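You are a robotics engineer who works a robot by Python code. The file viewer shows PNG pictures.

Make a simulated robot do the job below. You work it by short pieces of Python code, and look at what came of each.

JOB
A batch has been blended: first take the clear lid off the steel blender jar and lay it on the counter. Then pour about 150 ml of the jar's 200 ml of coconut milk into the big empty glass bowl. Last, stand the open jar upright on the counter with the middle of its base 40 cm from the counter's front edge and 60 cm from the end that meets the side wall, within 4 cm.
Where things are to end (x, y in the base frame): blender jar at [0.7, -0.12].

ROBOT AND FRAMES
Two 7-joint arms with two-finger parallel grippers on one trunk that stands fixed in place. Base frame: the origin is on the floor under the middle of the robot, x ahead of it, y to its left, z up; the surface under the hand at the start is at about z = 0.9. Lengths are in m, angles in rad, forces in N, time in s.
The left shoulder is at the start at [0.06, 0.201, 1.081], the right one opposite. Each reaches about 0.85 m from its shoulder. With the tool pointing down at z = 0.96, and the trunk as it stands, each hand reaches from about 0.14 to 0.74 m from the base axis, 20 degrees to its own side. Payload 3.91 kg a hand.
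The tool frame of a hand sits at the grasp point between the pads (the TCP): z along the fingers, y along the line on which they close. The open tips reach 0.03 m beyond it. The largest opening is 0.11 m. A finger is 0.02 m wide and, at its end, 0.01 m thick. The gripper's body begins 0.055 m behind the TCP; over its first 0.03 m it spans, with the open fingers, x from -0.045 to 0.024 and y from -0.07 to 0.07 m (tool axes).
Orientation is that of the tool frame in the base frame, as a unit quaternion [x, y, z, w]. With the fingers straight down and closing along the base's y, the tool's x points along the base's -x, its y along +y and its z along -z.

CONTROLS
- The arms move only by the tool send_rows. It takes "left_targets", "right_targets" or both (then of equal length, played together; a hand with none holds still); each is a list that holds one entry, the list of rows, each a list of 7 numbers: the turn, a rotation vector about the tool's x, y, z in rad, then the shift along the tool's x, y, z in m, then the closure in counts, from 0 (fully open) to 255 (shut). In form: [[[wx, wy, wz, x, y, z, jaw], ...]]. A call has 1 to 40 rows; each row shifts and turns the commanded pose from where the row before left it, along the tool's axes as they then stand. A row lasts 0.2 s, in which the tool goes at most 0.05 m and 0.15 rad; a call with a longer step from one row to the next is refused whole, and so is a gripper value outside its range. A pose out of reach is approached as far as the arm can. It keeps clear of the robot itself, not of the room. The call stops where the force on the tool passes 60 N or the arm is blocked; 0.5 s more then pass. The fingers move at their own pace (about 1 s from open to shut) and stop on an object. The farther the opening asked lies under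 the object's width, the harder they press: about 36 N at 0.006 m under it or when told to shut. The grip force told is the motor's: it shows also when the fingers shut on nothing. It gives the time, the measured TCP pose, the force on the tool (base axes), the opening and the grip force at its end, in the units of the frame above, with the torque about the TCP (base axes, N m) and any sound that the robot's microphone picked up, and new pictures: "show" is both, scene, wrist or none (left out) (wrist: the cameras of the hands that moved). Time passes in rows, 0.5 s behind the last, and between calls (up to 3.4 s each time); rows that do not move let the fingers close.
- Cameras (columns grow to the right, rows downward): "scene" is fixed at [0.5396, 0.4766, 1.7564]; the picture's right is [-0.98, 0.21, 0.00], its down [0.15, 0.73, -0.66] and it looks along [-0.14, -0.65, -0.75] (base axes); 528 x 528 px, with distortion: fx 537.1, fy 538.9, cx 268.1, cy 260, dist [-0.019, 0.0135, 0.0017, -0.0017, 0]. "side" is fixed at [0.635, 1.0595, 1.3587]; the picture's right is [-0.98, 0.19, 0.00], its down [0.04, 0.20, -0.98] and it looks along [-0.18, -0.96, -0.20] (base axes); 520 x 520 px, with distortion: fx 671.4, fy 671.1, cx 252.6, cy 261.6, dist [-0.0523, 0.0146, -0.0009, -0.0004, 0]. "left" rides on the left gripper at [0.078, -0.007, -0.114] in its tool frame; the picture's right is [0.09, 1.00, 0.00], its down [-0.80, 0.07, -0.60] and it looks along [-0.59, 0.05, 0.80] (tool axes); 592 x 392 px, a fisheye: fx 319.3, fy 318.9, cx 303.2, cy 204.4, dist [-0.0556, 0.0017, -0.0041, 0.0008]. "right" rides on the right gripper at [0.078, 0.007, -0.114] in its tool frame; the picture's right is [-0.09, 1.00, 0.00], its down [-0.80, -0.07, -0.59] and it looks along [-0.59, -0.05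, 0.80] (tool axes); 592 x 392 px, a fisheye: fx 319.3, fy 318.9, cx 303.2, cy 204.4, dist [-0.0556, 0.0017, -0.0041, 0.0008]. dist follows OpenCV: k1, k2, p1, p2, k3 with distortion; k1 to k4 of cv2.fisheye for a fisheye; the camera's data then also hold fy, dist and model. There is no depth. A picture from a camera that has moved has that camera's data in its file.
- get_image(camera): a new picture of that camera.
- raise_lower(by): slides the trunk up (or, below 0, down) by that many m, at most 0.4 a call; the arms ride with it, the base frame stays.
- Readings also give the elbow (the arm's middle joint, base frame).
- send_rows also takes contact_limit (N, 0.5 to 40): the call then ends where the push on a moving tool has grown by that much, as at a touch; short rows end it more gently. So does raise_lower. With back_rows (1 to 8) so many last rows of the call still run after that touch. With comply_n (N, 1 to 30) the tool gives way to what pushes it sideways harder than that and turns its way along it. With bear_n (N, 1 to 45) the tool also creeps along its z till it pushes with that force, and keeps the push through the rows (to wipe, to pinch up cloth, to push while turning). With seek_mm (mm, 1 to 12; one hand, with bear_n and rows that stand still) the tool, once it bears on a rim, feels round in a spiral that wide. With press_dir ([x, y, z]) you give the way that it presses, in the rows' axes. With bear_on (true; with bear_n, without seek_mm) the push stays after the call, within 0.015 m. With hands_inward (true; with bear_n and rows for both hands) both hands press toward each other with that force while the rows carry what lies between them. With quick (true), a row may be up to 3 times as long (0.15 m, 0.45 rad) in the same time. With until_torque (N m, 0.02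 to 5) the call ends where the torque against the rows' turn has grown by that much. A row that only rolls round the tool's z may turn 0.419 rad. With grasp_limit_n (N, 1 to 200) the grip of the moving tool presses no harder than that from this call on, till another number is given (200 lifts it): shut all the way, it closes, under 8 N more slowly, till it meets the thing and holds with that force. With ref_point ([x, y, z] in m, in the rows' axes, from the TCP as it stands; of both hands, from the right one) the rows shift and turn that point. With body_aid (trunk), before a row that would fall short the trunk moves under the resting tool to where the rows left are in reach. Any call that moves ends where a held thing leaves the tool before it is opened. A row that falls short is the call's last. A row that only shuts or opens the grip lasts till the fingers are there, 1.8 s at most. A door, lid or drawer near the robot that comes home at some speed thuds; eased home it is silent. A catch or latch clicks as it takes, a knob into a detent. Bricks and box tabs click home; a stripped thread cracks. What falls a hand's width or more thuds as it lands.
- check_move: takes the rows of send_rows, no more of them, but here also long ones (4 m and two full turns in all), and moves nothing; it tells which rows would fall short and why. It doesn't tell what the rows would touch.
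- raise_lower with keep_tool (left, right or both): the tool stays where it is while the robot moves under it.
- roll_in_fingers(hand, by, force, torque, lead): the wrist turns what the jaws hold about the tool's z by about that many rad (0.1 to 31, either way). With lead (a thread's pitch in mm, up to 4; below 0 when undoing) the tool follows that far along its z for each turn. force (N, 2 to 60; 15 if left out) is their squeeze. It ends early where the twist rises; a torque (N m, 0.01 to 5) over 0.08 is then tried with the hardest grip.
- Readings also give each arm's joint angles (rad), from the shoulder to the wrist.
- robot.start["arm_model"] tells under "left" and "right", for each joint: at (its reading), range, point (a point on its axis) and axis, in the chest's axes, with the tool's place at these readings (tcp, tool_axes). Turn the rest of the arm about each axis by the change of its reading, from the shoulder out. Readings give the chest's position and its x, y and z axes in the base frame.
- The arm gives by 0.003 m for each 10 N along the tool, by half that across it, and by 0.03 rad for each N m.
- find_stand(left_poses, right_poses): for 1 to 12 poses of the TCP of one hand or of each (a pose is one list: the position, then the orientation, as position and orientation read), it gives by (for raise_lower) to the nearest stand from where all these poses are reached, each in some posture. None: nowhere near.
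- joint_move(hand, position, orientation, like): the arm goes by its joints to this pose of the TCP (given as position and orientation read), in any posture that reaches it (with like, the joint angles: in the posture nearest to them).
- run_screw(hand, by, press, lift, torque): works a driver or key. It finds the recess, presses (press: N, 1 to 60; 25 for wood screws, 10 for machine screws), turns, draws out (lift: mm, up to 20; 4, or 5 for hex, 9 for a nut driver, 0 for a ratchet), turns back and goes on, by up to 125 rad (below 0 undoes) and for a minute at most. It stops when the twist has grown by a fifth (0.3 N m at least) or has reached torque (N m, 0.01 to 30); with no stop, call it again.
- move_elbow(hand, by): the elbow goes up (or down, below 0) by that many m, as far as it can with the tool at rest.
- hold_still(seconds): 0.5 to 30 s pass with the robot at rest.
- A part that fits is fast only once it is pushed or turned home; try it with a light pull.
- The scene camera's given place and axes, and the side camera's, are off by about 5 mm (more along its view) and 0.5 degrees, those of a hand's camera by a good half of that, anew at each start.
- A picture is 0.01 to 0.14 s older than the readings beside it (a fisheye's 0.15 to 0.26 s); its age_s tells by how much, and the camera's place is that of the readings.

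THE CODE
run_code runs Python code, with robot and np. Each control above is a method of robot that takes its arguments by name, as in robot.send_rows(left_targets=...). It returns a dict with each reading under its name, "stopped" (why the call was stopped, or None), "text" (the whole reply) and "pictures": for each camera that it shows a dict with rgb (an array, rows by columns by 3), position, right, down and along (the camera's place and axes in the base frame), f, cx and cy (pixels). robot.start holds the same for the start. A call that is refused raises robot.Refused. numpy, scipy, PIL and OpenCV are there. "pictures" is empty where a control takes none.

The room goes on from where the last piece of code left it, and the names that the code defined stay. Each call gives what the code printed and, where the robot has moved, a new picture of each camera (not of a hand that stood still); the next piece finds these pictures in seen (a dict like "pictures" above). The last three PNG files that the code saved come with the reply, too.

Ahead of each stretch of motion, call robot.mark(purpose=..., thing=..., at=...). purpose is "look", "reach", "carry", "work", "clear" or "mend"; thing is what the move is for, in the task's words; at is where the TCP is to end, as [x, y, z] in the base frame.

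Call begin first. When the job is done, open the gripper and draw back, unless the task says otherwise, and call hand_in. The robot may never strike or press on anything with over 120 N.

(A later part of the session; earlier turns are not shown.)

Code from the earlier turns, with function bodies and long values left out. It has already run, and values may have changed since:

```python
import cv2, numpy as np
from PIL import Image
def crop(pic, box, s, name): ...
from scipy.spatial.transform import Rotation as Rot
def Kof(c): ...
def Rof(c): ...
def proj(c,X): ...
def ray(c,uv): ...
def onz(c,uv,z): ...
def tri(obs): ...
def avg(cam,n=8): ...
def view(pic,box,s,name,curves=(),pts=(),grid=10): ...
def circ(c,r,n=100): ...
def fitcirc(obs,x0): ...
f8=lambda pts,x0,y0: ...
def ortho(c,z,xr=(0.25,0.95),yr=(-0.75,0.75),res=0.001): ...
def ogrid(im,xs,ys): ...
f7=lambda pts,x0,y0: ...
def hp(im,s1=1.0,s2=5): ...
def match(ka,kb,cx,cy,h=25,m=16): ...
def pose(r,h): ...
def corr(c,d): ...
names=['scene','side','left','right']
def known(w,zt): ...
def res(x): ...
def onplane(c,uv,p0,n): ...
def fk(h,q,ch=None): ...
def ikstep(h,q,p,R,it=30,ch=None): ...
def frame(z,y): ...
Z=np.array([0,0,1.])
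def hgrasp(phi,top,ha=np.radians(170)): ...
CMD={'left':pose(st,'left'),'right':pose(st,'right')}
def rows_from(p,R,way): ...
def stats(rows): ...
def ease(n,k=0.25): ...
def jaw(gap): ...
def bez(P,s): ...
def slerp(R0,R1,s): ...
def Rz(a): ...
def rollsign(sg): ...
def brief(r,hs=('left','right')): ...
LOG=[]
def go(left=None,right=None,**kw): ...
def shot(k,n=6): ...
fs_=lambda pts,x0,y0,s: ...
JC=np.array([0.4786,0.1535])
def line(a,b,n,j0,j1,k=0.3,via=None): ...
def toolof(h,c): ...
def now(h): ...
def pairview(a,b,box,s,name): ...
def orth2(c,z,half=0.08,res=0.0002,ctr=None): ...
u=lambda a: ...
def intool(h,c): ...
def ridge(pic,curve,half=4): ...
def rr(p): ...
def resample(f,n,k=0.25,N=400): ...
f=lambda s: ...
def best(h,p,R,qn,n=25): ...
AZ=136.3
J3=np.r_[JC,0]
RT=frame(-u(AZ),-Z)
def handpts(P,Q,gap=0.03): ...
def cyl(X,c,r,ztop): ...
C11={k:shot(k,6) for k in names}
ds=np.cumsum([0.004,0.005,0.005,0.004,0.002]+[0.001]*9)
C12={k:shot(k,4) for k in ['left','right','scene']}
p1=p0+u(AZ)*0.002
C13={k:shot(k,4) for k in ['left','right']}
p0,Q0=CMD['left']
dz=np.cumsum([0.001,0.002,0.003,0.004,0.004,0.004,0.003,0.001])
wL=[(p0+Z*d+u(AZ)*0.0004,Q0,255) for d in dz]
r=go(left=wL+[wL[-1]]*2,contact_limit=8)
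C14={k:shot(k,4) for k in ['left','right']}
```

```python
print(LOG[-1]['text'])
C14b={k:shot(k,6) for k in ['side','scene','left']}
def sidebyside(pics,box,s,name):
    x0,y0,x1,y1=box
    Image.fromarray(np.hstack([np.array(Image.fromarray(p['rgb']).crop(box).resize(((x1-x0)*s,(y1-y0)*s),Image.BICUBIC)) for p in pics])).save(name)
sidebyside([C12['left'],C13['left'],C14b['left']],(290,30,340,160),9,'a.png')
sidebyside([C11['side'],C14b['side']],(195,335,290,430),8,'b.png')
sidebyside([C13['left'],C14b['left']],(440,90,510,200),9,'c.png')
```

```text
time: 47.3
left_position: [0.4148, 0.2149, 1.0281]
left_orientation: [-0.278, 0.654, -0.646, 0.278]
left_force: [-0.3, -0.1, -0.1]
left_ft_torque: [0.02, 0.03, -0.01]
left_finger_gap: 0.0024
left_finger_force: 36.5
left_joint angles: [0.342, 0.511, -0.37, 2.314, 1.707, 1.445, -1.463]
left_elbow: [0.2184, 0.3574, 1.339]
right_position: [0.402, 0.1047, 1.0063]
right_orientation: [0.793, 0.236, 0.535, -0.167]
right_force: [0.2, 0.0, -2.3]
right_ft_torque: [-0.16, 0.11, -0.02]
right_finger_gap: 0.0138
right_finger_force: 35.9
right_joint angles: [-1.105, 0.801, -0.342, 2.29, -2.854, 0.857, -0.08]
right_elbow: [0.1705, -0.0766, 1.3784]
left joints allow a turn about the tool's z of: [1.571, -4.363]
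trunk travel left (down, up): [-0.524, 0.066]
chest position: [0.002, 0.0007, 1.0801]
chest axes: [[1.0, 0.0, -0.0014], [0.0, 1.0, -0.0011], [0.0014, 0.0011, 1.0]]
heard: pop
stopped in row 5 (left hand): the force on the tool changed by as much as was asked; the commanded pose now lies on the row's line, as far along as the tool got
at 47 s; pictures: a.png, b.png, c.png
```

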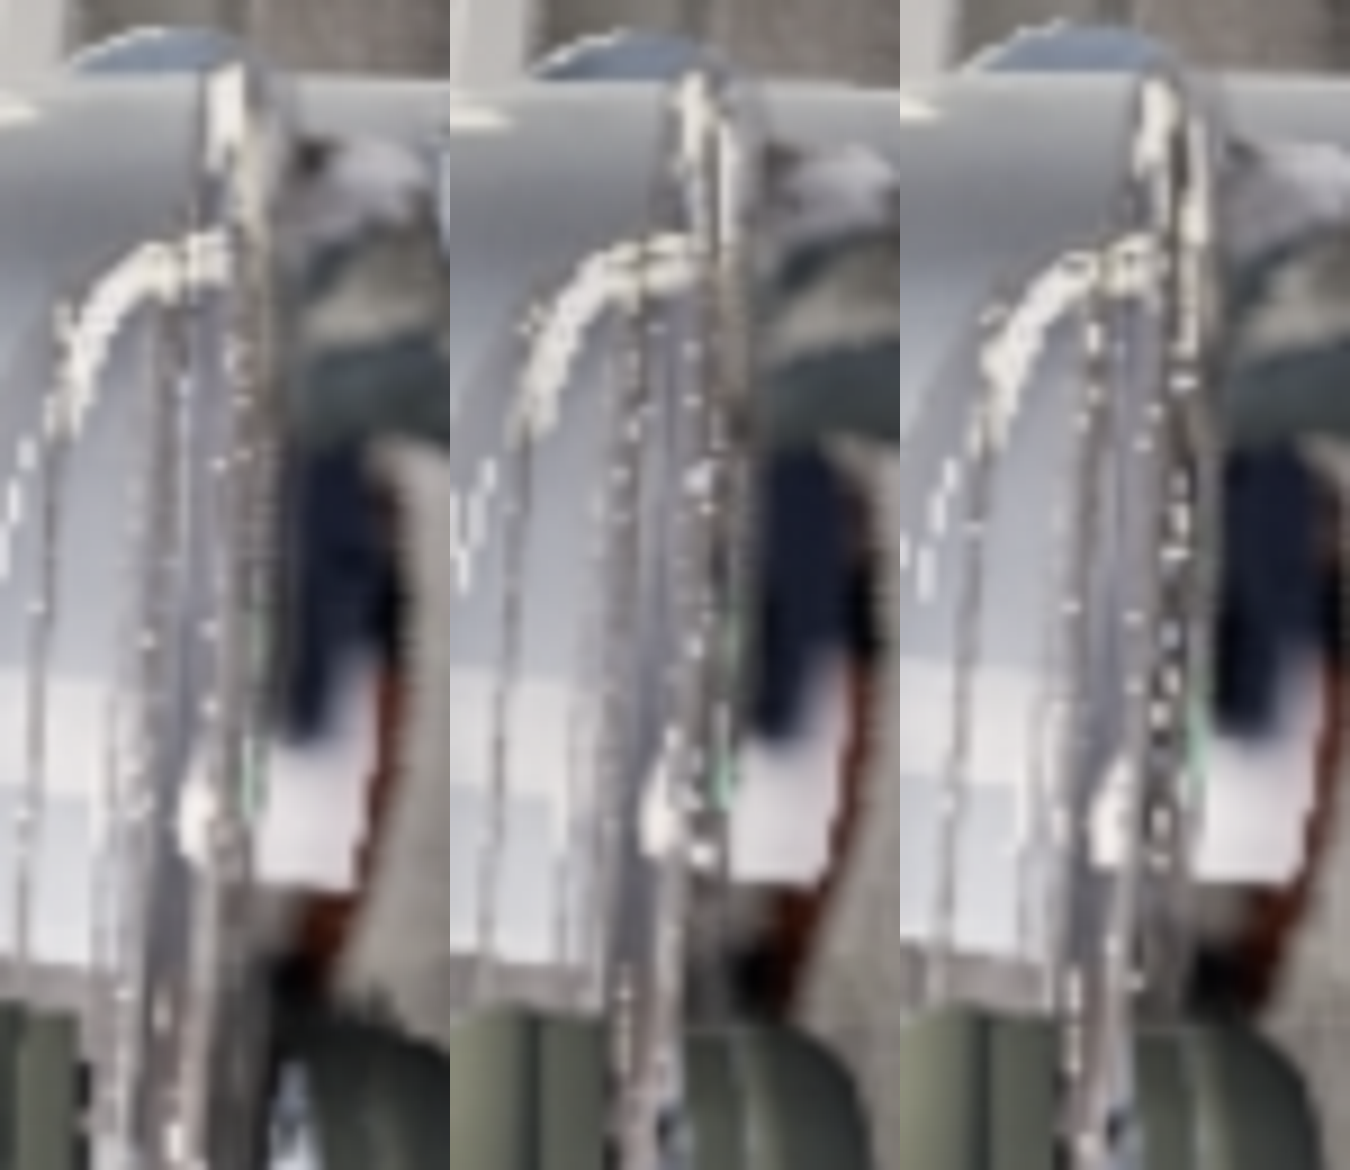

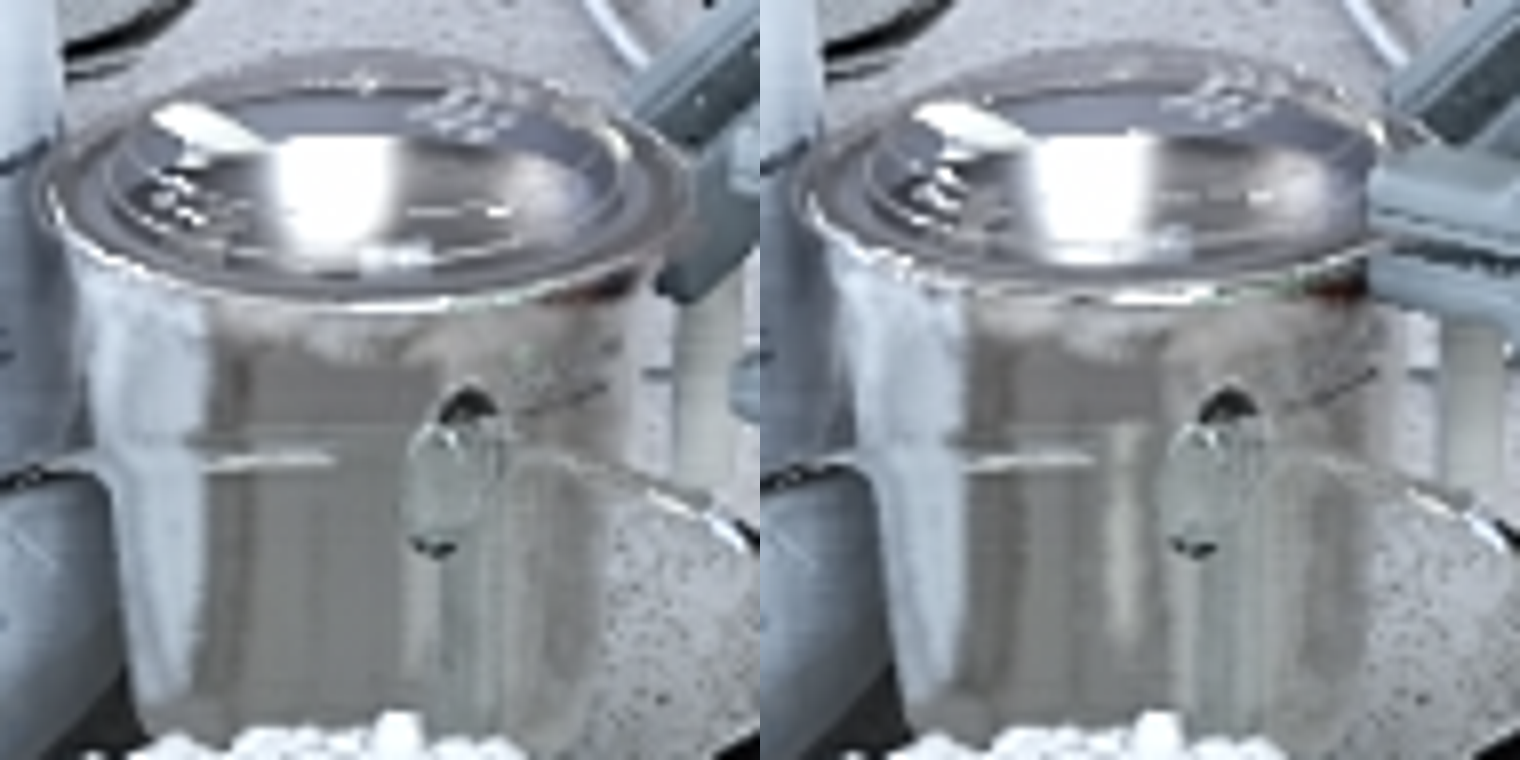

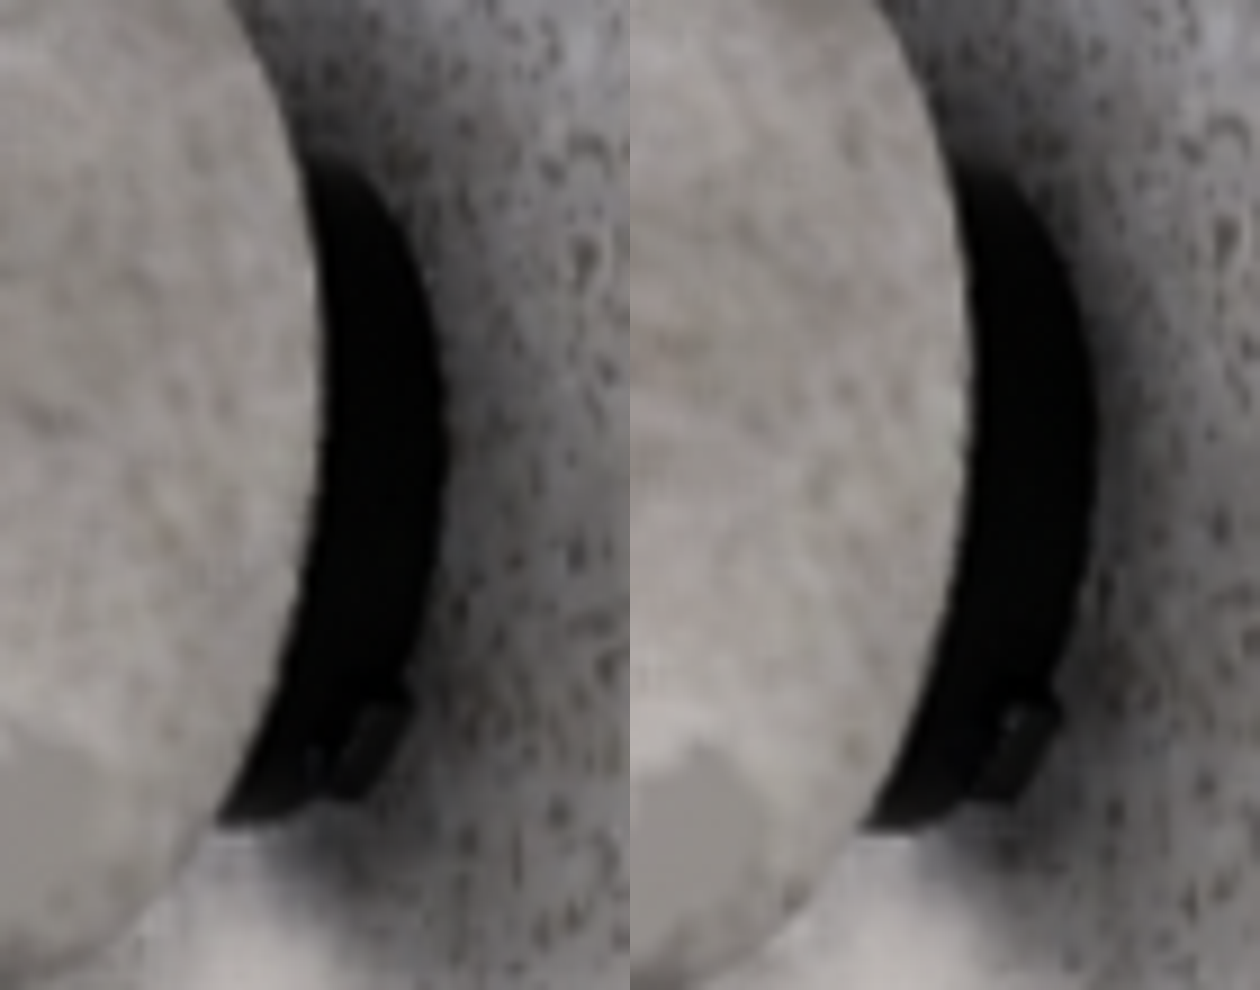

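```python
for i,l in enumerate(LOG): print(i,l['time'],[x for x in l['text'].split('\n') if 'heard' in x])
_b=brief
def brief(r,hs=('left','right')):
    _b(r,hs); print([x for x in r['text'].split('\n') if 'heard' in x],[(k,r[k]) for k in r if 'mean' in k])
prc,Qrc=CMD['right']   # commanded pose before the stop
Qn=Rot.from_rotvec(np.radians([0.4,0.35,0])).as_matrix()@Qrc
CMD['right']=(prc+Z*0.0018,Qn)
p0=J3+u(AZ)*0.0874+Z*1.0275; CMD['left']=(p0,RT)
robot.mark(purpose='carry',thing='clear lid',at=[float(v) for v in p0+Z*0.024])
dz=np.cumsum([0.002,0.003,0.004,0.005,0.005,0.003,0.002])
wL=[(p0+Z*d,RT,255) for d in dz]; wL+=[wL[-1]]*2
wR=line(CMD['right'],(prc,Qrc),3,255,255,k=0); wR+=[wR[-1]]*(len(wL)-3)
r=go(left=wL,right=wR)
C15={k:shot(k,4) for k in ['left','right']}
view(C15['left'],(250,20,400,230),5,'b.png')
view(C15['right'],(130,0,410,130),4,'a.png')
```

```text
0 7.2 []
1 10.1 []
2 12.2 []
3 14.5 []
4 15.9 []
5 17.5 []
6 26.5 []
7 28.3 []
8 29.9 []
9 31.4 ['heard: pop']
10 33.9 []
11 40.3 []
12 43.8 []
13 45.8 ['heard: snap']
14 47.3 ['heard: pop']
t 49.1 stopped None chest [0.0016, 0.0008, 1.0801]
left [0.4168 0.2152 1.0516] err mm [1.4 1.3 0.1] deg [ 0.5  -0.14 -0.02] F [0.2, 0.0, -0.5] T [0.0, 0.03, 0.05] gap 0.0024 grip 36.2 q [0.316, 0.421, -0.37, 2.327, 1.696, 1.408, -1.393]
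right [0.4021 0.1046 1.0047] err mm [0.2 0.4 1. ] deg [ 0.14  0.43 -0.09] F [-2.0, 1.1, 1.9] T [0.08, -0.03, 0.18] gap 0.0138 grip 35.6 q [-1.101, 0.808, -0.34, 2.293, -2.864, 0.878, -0.079]
[] [('left_mean force', [-0.11, 0.04, -0.72]), ('right_mean force', [-2.28, 1.16, 1.9])]
at 49 s; pictures: scene, left, side, b.png, a.png
```

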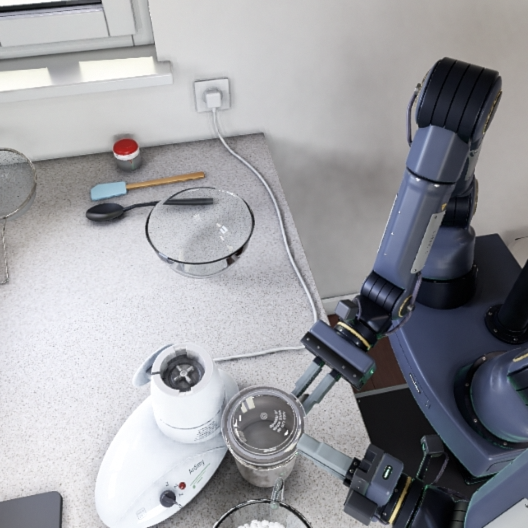

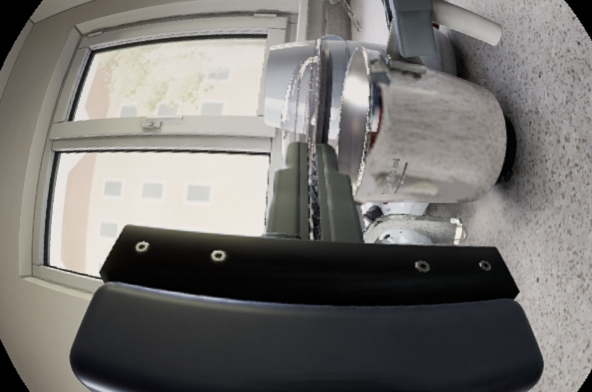

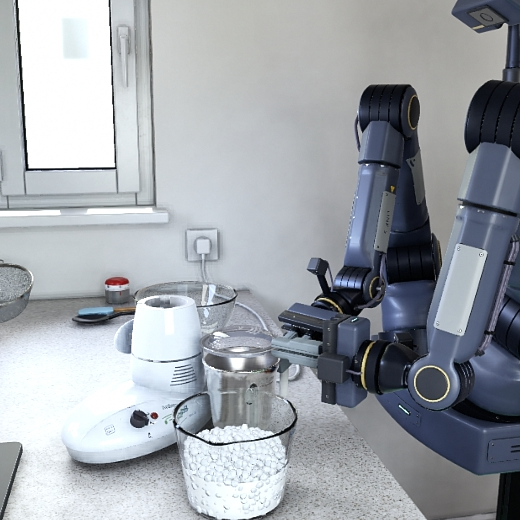

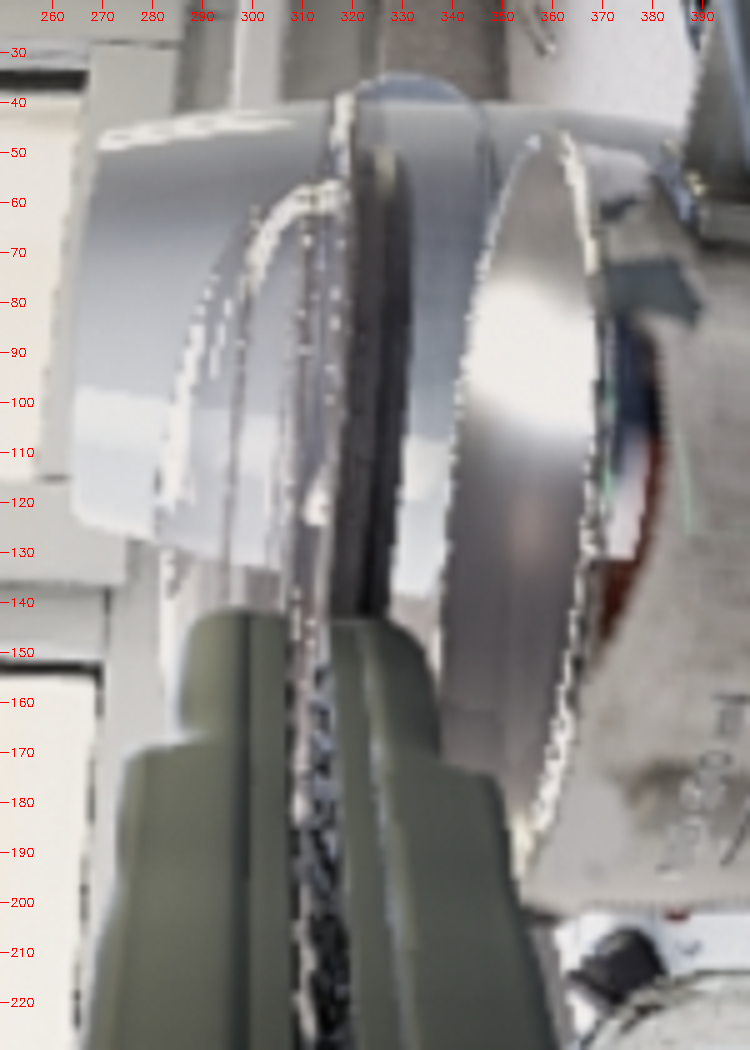

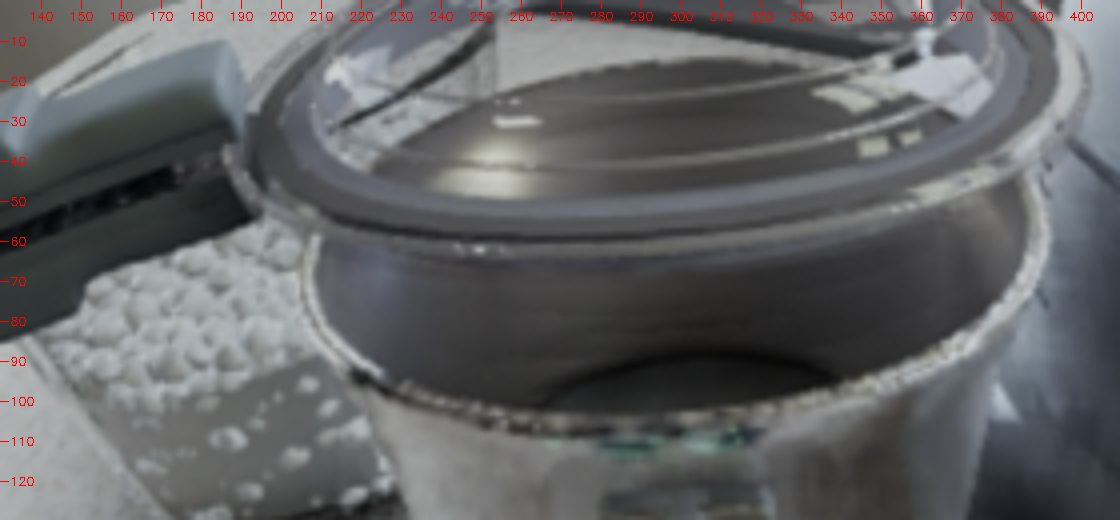

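```python
def Rtab(az,th):
    th=np.radians(th); return frame(-u(az)*np.cos(th)-Z*np.sin(th),-Z)
p0,Q0=CMD['left']; c0=p0+Q0@[0,0,0.087]
cE=np.array([0.39,0.437,0.9186+0.009]); AZ2,TH2=148,8
ctrl=[c0,[0.42,0.21,1.075],[0.365,0.32,1.09],[0.38,0.437,1.06],[0.39,0.437,1.0],cE]
f=lambda s:bez(ctrl,s); wL=[]
for s_ in resample(f,24,0.3):
    Q=Rtab(AZ+(AZ2-AZ)*min(1,s_/0.8),TH2*min(1,s_/0.8)); wL.append((f(s_)-Q@[0,0,0.087],Q,255))
for P,Q,_ in wL:
    X=handpts(P,Q,0.003); Lp=P+np.c_[0.06*np.cos(np.arange(24)*np.pi/12),np.full(24,0.01),0.087+0.06*np.sin(np.arange(24)*np.pi/12)]@Q.T
    dc=np.where(X[:,0]<0.3,np.hypot(0.3-X[:,0],np.maximum(0,X[:,2]-0.901)),X[:,2]-0.901).min()
    print(P.round(3),'hand-jug %.3f lid-jug %.3f hand-counter %.3f lid z %.3f'%(cyl(X,[0.513,0.318],0.075,1.018),cyl(Lp,[0.513,0.318],0.075,1.018),dc,Lp[:,2].min()))
rl=rows_from(p0,Q0,wL); print(stats(rl))
print(robot.check_move(left_targets=[rl+rows_from(*wL[-1][:2],[(wL[-1][0]-Z*0.014,wL[-1][1],255),(wL[-1][0]+Z*0.02,Rtab(AZ2,30),200)])])['text'])
```

```text
[0.412 0.217 1.053] hand-jug 0.031 lid-jug 0.039 hand-counter 0.082 lid z 1.043
[0.407 0.222 1.055] hand-jug 0.036 lid-jug 0.038 hand-counter 0.084 lid z 1.044
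[0.4   0.228 1.058] hand-jug 0.044 lid-jug 0.037 hand-counter 0.087 lid z 1.047
[0.392 0.237 1.061] hand-jug 0.053 lid-jug 0.036 hand-counter 0.091 lid z 1.049
[0.383 0.249 1.065] hand-jug 0.064 lid-jug 0.036 hand-counter 0.095 lid z 1.052
[0.373 0.263 1.068] hand-jug 0.066 lid-jug 0.038 hand-counter 0.099 lid z 1.054
[0.362 0.28  1.071] hand-jug 0.069 lid-jug 0.040 hand-counter 0.102 lid z 1.057
[0.352 0.299 1.074] hand-jug 0.073 lid-jug 0.041 hand-counter 0.105 lid z 1.058
[0.343 0.319 1.076] hand-jug 0.079 lid-jug 0.041 hand-counter 0.107 lid z 1.058
[0.335 0.339 1.076] hand-jug 0.086 lid-jug 0.040 hand-counter 0.108 lid z 1.057
[0.328 0.359 1.075] hand-jug 0.094 lid-jug 0.037 hand-counter 0.107 lid z 1.055
[0.322 0.38  1.072] hand-jug 0.102 lid-jug 0.033 hand-counter 0.105 lid z 1.051
[0.318 0.4   1.068] hand-jug 0.111 lid-jug 0.028 hand-counter 0.102 lid z 1.045
[0.315 0.42  1.061] hand-jug 0.121 lid-jug 0.020 hand-counter 0.096 lid z 1.037
[0.313 0.438 1.052] hand-jug 0.131 lid-jug 0.016 hand-counter 0.088 lid z 1.027
[0.313 0.455 1.039] hand-jug 0.140 lid-jug 0.023 hand-counter 0.076 lid z 1.012
[0.313 0.467 1.023] hand-jug 0.144 lid-jug 0.031 hand-counter 0.062 lid z 0.995
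[0.314 0.475 1.006] hand-jug 0.146 lid-jug 0.036 hand-counter 0.047 lid z 0.976
[0.315 0.48  0.989] hand-jug 0.148 lid-jug 0.038 hand-counter 0.031 lid z 0.959
[0.316 0.482 0.974] hand-jug 0.148 lid-jug 0.038 hand-counter 0.018 lid z 0.944
[0.317 0.482 0.962] hand-jug 0.149 lid-jug 0.038 hand-counter 0.014 lid z 0.931
[0.317 0.483 0.952] hand-jug 0.148 lid-jug 0.038 hand-counter 0.014 lid z 0.921
[0.317 0.483 0.944] hand-jug 0.148 lid-jug 0.038 hand-counter 0.014 lid z 0.914
[0.317 0.483 0.94 ] hand-jug 0.148 lid-jug 0.038 hand-counter 0.014 lid z 0.909
(24, np.float64(0.022), np.float64(0.0219))
every row is in reach
at 49 s; pictures: scene, side
```

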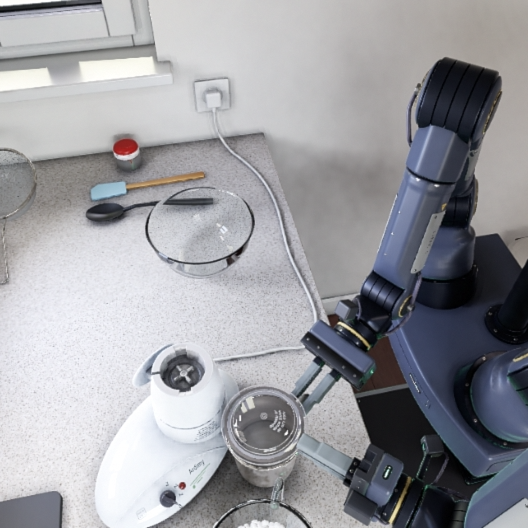

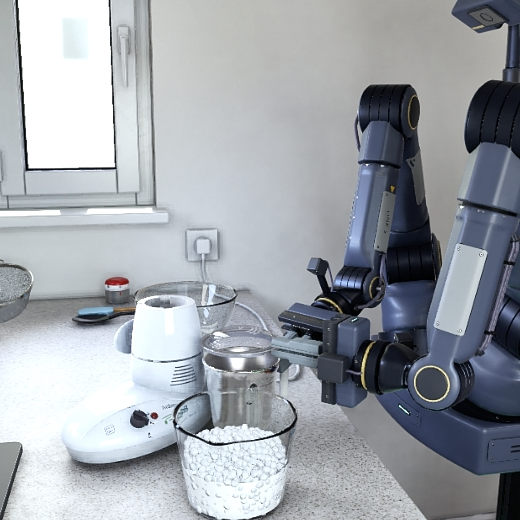

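```python
robot.mark(purpose='carry',thing='clear lid',at=[0.317,0.483,0.931])
r=go(left=wL)
C16={k:shot(k,6) for k in names}
print(now('left')[0].round(4))
view(C16['left'],(250,20,400,230),5,'b.png')
view(C16['right'],(180,0,420,150),5,'a.png')
view(C16['scene'],(210,380,340,510),8,'c.png')
```

```text
t 54.4 stopped None chest [0.0008, 0.0021, 1.0792]
left [0.3193 0.4844 0.9397] err mm [ 2.4  1.7 -0. ] deg [ 0.05 -0.14 -0.01] F [0.0, -0.6, -1.0] T [0.0, 0.05, 0.0] gap 0.0024 grip 36.3 q [1.002, 0.723, -0.494, 1.768, 1.346, 1.751, -1.29]
right [0.4022 0.1043 1.0046] err mm [0.3 0.1 0.9] deg [ 0.08  0.31 -0.17] F [-1.6, 1.7, 1.7] T [0.0, -0.04, 0.1] gap 0.0138 grip 35.2 q [-1.101, 0.808, -0.342, 2.295, -2.864, 0.88, -0.079]
[] []
[0.3167 0.4829 0.9406]
at 54 s; pictures: scene, left, side, b.png, a.png, c.png
```

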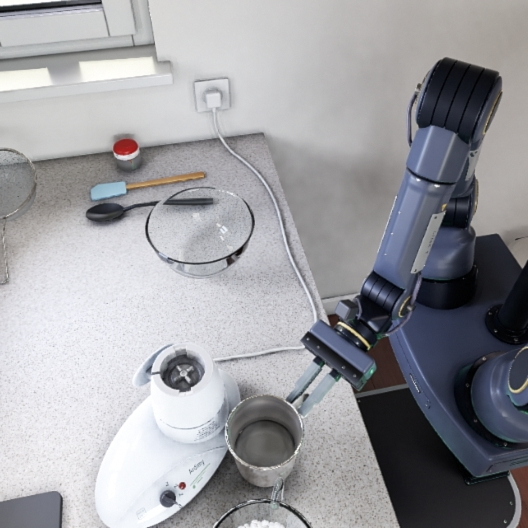

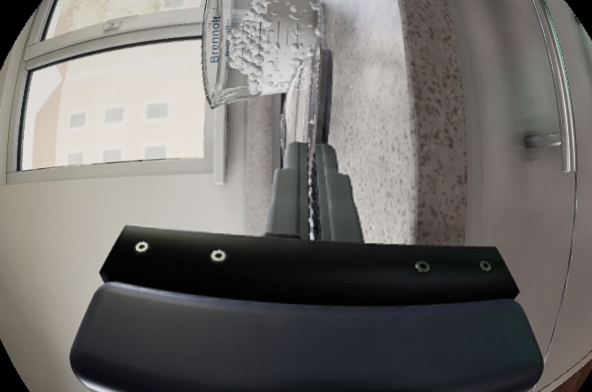

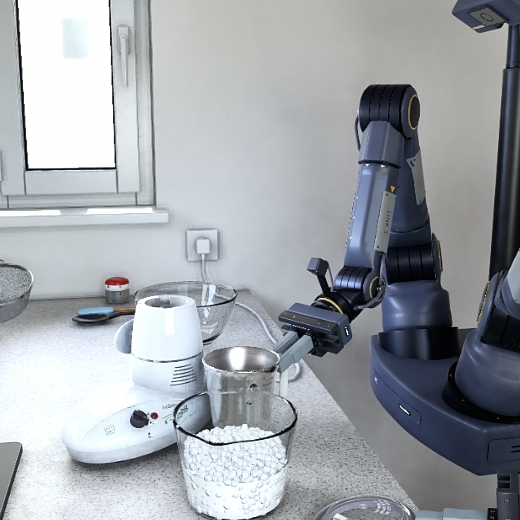

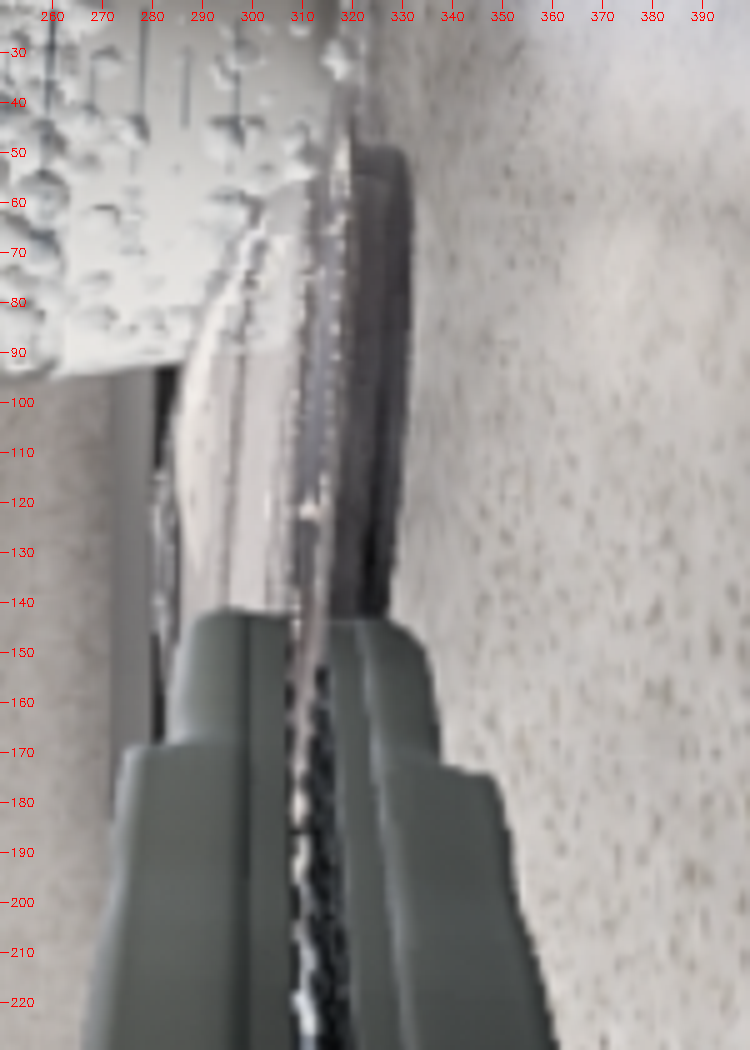

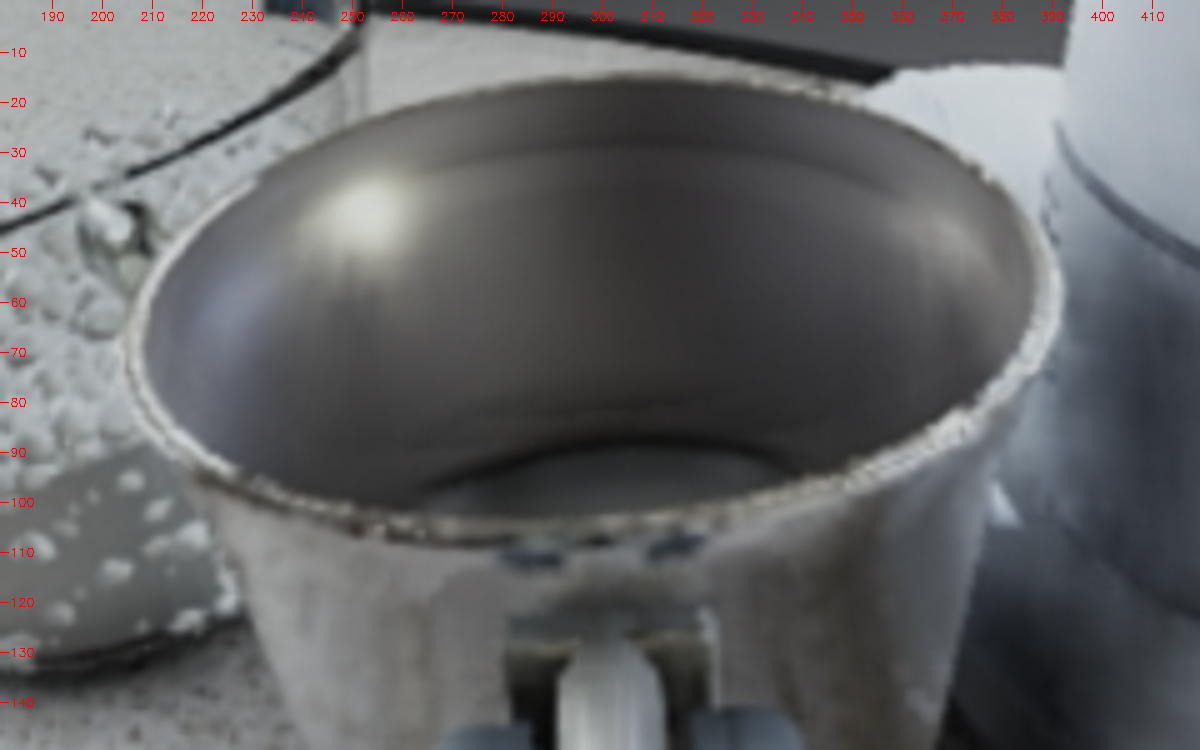

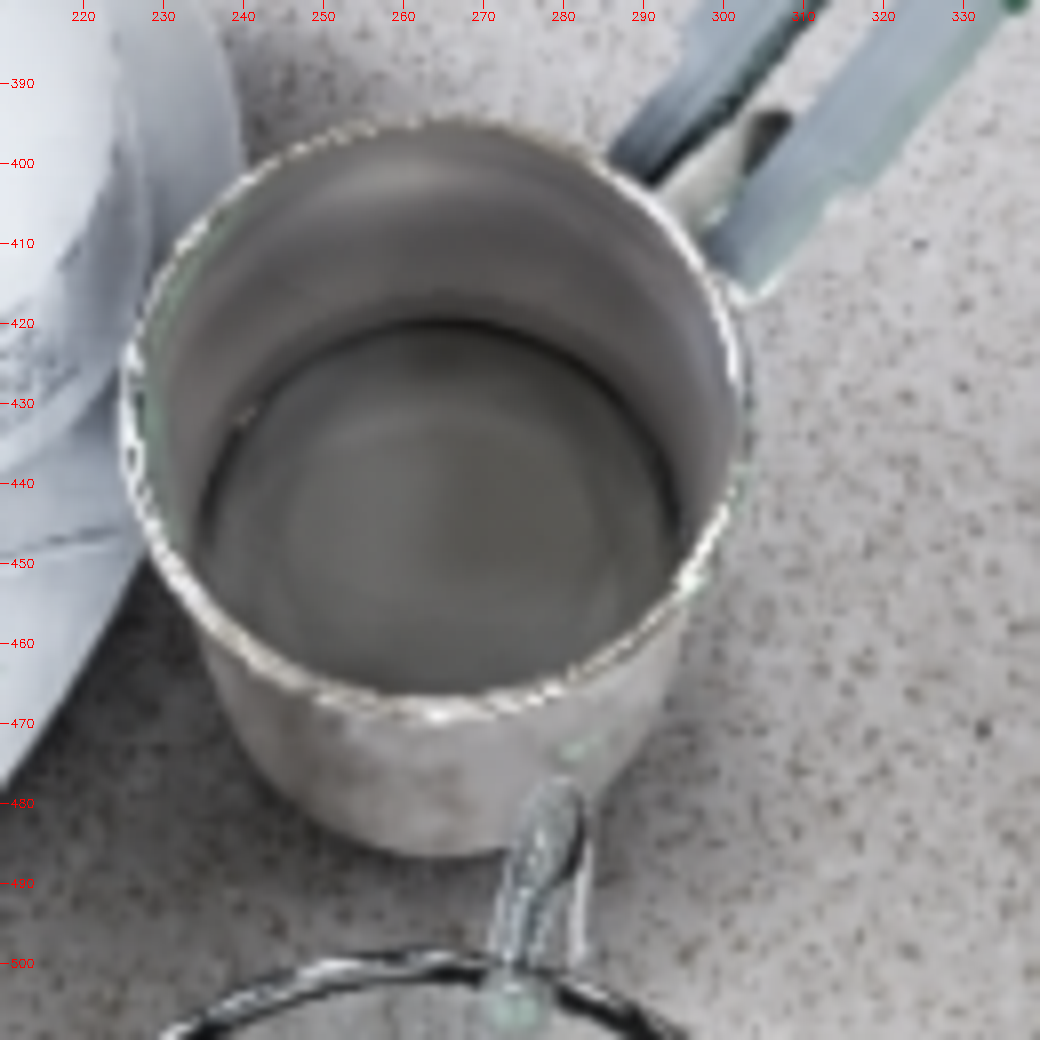

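```python
p0,Q0=CMD['left']
robot.mark(purpose='carry',thing='clear lid',at=[0.317,0.483,0.930])
dz=np.cumsum([0.003,0.002,0.002,0.0015,0.0015,0.001,0.001,0.001])
r=go(left=[(p0-Z*d,Q0,255) for d in dz],contact_limit=1.5)
C17={k:shot(k,4) for k in ['left','side']}
print(now('left')[0].round(4))
view(C17['left'],(250,20,430,230),5,'b.png')
```

```text
t 56.8 stopped stopped in row 8 (left hand): the force on the tool changed by as much as was asked; the commanded pose now lies on the row's line, as far along as the tool got chest [0.0011, 0.0021, 1.0792]
left [0.3189 0.484  0.9281] err mm [0. 0. 0.] deg [0. 0. 0.] F [-0.2, -0.1, -0.1] T [-0.01, 0.0, -0.03] gap 0.0024 grip 35.8 q [1.014, 0.759, -0.483, 1.752, 1.351, 1.749, -1.309]
right [0.4021 0.1046 1.0046] err mm [0.2 0.4 0.9] deg [-0.17  0.34 -0.03] F [0.5, 0.6, -0.3] T [-0.1, -0.09, 0.06] gap 0.0138 grip 35.9 q [-1.105, 0.808, -0.344, 2.295, -2.861, 0.876, -0.084]
[] []
[0.3179 0.4835 0.9289]
at 57 s; pictures: scene, left, side, b.png
```

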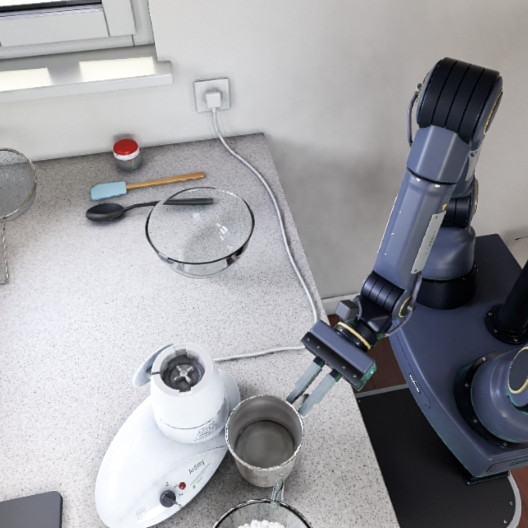

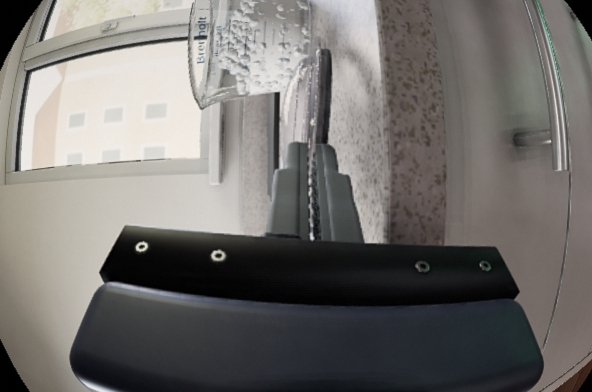

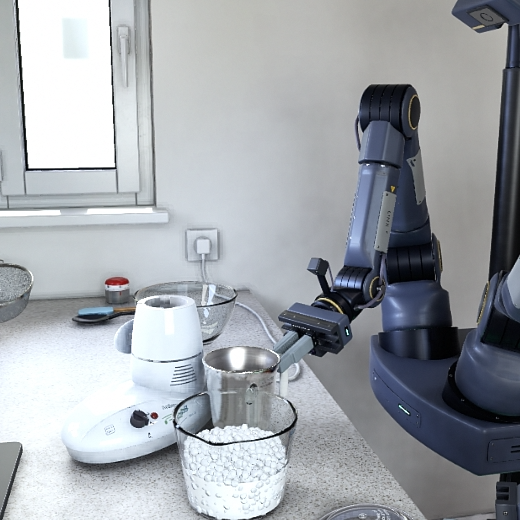

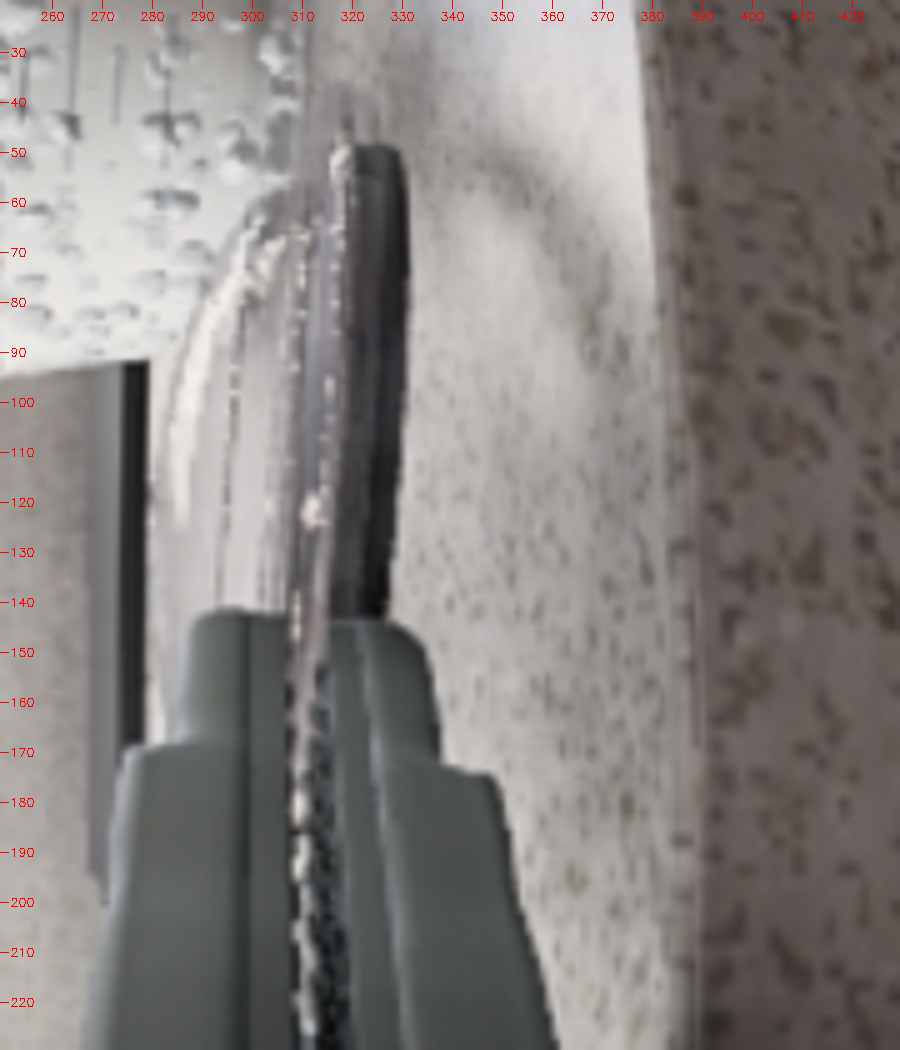

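```python
p0=np.array([0.3170,0.4828,0.9283]); Q0=Rtab(AZ2,TH2); CMD['left']=(p0,Q0)
g=0.016; tipT=np.array([0,g/2,0.03])
t0=p0+Q0@tipT; print('lower tip top',t0.round(4))
wL=[(p0,Q0,jaw(g))]*3
t1=t0.copy(); t1[2]=0.9125
for s_ in ease(4,0.3):
    Q=Rtab(AZ2,TH2+(26-TH2)*s_); wL.append((t0+(t1-t0)*s_-Q@tipT,Q,jaw(g)))
Q=Rtab(AZ2,26)
for d in (0.004,0.011,0.021): wL.append((t1+u(AZ2)*d-Q@tipT,Q,jaw(g)))
pa=wL[-1][0]; pe=np.array([0.275,0.51,1.06])
for s_,gp in zip([0.1,0.24,0.4,0.57,0.73,0.86,0.95,1],[g,g,0.04,0.11,0.11,0.11,0.11,0.11]):
    wL.append((bez([pa,pa+u(AZ2)*0.03+Z*0.015,pe],s_),Rtab(AZ2,26+9*s_),jaw(gp)))
rl=rows_from(p0,Q0,wL); print(stats(rl)); ck=robot.check_move(left_targets=[rl])['text']; print(ck)
if 'every row' in ck:
    robot.mark(purpose='clear',thing='clear lid',at=[float(v) for v in pe])
    r=go(left=wL)
    C18={k:shot(k,4) for k in ['left','side']}
    view(C18['left'],(150,0,550,240),3,'b.png',[circ([0.39,0.437,0.909],0.0597)])
    view(C18['side'],(280,440,440,520),6,'c.png',[circ([0.39,0.437,0.909],0.0597)])
```

```text
lower tip top [0.3412 0.4676 0.9162]
(18, np.float64(0.104), np.float64(0.0254))
every row is in reach
t 61.1 stopped None chest [0.0009, 0.0019, 1.0792]
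left [0.2749 0.512  1.0599] err mm [-0.1  2.  -0.1] deg [ 0.02 -0.25 -0.17] F [0.2, -0.2, -0.4] T [0.03, 0.03, -0.01] gap 0.1095 grip 0.0 q [0.74, 0.208, -0.724, 1.754, 0.939, 1.499, -0.815]
right [0.4021 0.1049 1.0047] err mm [0.2 0.7 1. ] deg [-0.28  0.4  -0.08] F [-0.4, 0.0, -0.7] T [-0.15, -0.02, 0.02] gap 0.0138 grip 36.3 q [-1.105, 0.808, -0.344, 2.293, -2.859, 0.874, -0.084]
[] []
at 61 s; pictures: scene, left, side, b.png, c.png
```

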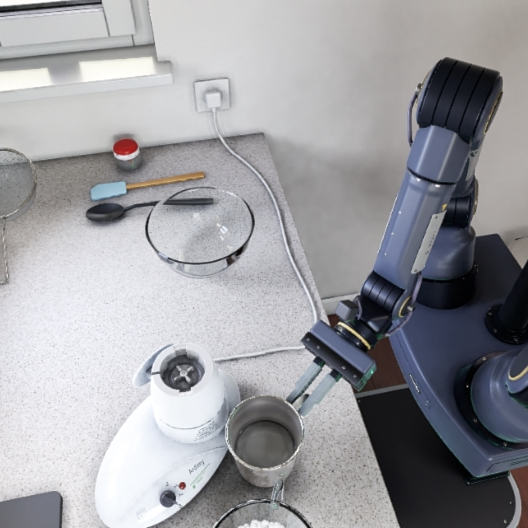

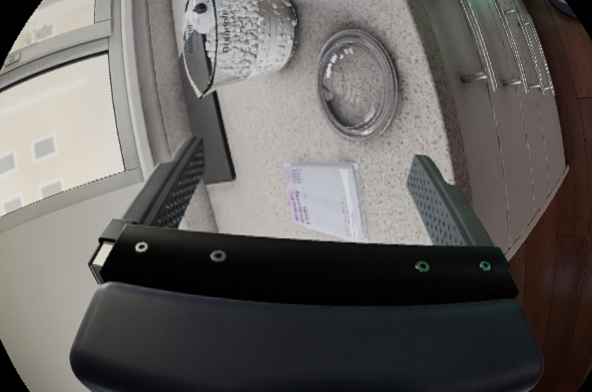

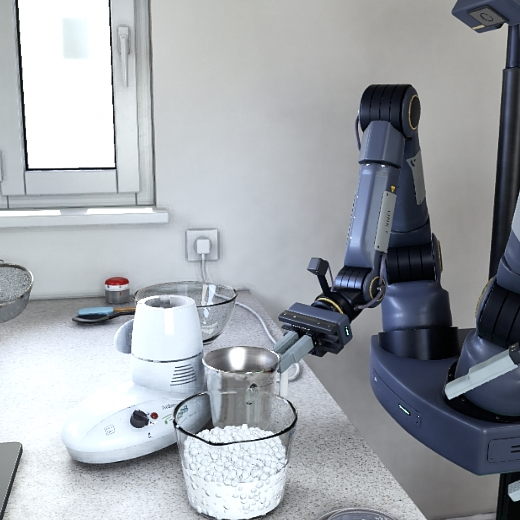

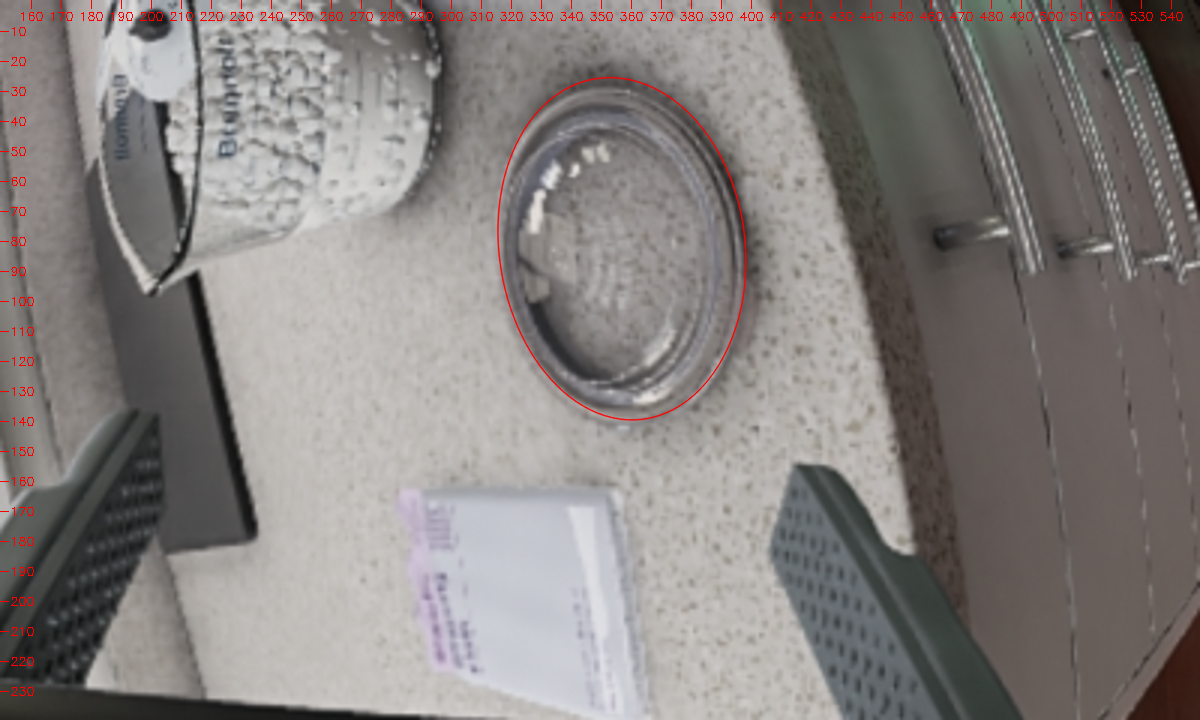

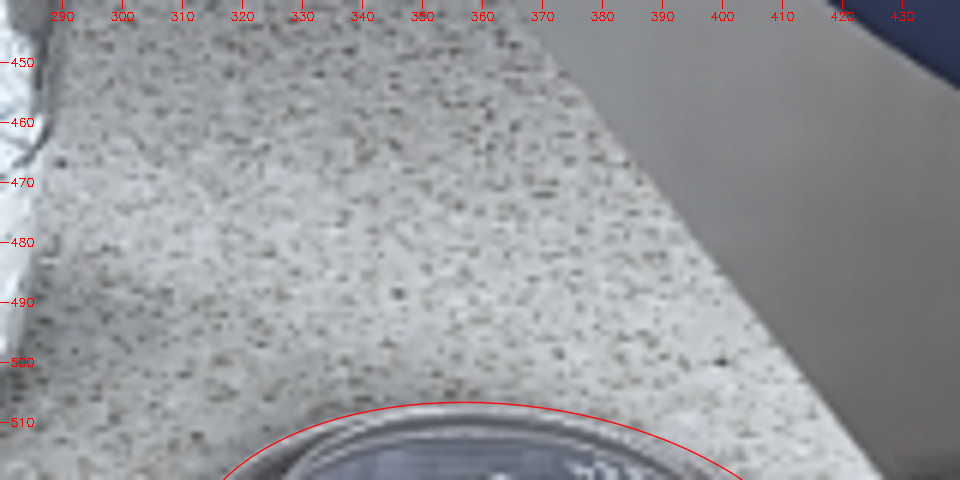

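```python
C19={k:shot(k,6) for k in ['scene','side','right']}
rimR=fs_([(126,345),(150,280),(250,185),(420,100),(640,74),(860,92),(1000,180),(1062,290),(1020,380),(880,480),(700,530),(480,545),(300,518),(170,450)],180,0,5)
rimS=fs_([(120,410),(180,240),(300,145),(440,118),(600,158),(710,262),(753,410),(700,590),(580,695),(440,724),(290,688),(165,585)],210,380,8)
pr_,e=fitcirc([(C16['right'],rimR),(C16['scene'],rimS)],[*JC,1.02,0.056]); print('rim outer',pr_,e)
print('rim scene only at z=1.0205',)
X=onz(C16['scene'],rimS,1.0205); A=np.c_[2*X[:,:2],np.ones(len(X))]; sol=np.linalg.lstsq(A,(X[:,:2]**2).sum(1),rcond=None)[0]; print(sol[:2],np.sqrt(sol[2]+sol[:2]@sol[:2]))
liqS=fs_([(200,540),(215,470),(270,392),(350,338),(440,320),(540,342),(620,405),(665,475),(682,530)],210,380,8)
liqR=fs_([(450,485),(520,455),(640,437),(730,445),(785,465)],180,0,5)
for z in (0.95,0.955,0.96,0.965):
    X=onz(C16['scene'],liqS,z); Y=onz(C16['right'],liqR,z)
    print(z,(np.linalg.norm(X[:,:2]-sol[:2],axis=1)*1000).round(1),(np.linalg.norm(Y[:,:2]-pr_[:2],axis=1)*1000).round(1))
# outer profile from the side-on silhouette
sil=fs_([(520,213),(620,235),(720,262),(800,290),(850,315),(890,345),(925,400),(945,470),(955,600),(945,740),(905,840),(850,915),(800,955),(700,960),(500,955),(320,950),(150,945)],300,20,6)
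cl=C11['left']; d=ray(cl,sil); o=cl['position']
for uv,dd in zip(sil,d):
    t=-((o[:2]-JC)@dd[:2])/(dd[:2]@dd[:2]); P=o+dd*t; print(np.round(uv),round(np.linalg.norm(P[:2]-JC),4),round(P[2],4))
prof=[(0.0565,1.0205),(0.052,1.014),(0.0505,1.005),(0.0455,0.955),(0.043,0.93),(0.041,0.921),(0.036,0.917),(0.028,0.9)]
view(cl,(300,20,490,200),6,'b.png',[circ([*JC,z],r_) for r_,z in prof])
view(C15['left'],(330,20,530,220),6,'a.png')
```

```text
rim outer [0.47800232 0.15428284 1.02091509 0.05592912] [0.6 0.3 0.4 1.2 0.2 2.  1.  0.5 1.  0.8 0.7 0.4 0.3 1.  0.  0.3 0.4 0.1
 0.6 0.9 0.7 0.8 0.9 0.2 0.3 0.4]
rim scene only at z=1.0205
[0.47742734 0.15414575] 0.056558345974616335
0.95 [45.9 47.  47.4 48.4 48.7 48.4 47.1 47.  47.1] [54.6 55.6 55.4 54.5 52.4]
0.955 [45.4 46.  45.7 46.2 46.4 46.3 45.6 46.  46.7] [48.6 49.1 48.7 48.2 46.6]
0.96 [45.1 45.  44.  44.  44.1 44.2 44.1 45.2 46.3] [42.8 42.6 42.  42.  41.2]
0.965 [44.8 44.1 42.4 41.9 41.8 42.1 42.6 44.4 46. ] [37.2 36.2 35.3 35.9 36. ]
[386.  55.] 0.0482 0.9702
[403.  59.] 0.0477 0.9569
[420.  63.] 0.0469 0.9429
[433.  68.] 0.0455 0.931
[441.  72.] 0.0437 0.9231
[448.  77.] 0.041 0.9162
[454.  86.] 0.0346 0.9091
[457.  98.] 0.0255 0.9039
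[459. 120.] 0.0076 0.8989
[457. 143.] 0.0123 0.8981
[450. 160.] 0.027 0.9038
[441. 172.] 0.0382 0.9124
[433. 179.] 0.0444 0.9203
[416. 180.] 0.0464 0.9355
[383. 179.] 0.0481 0.9635
[353. 178.] 0.0494 0.987
[325. 177.] 0.0504 1.0083
at 61 s; pictures: b.png, a.png
```

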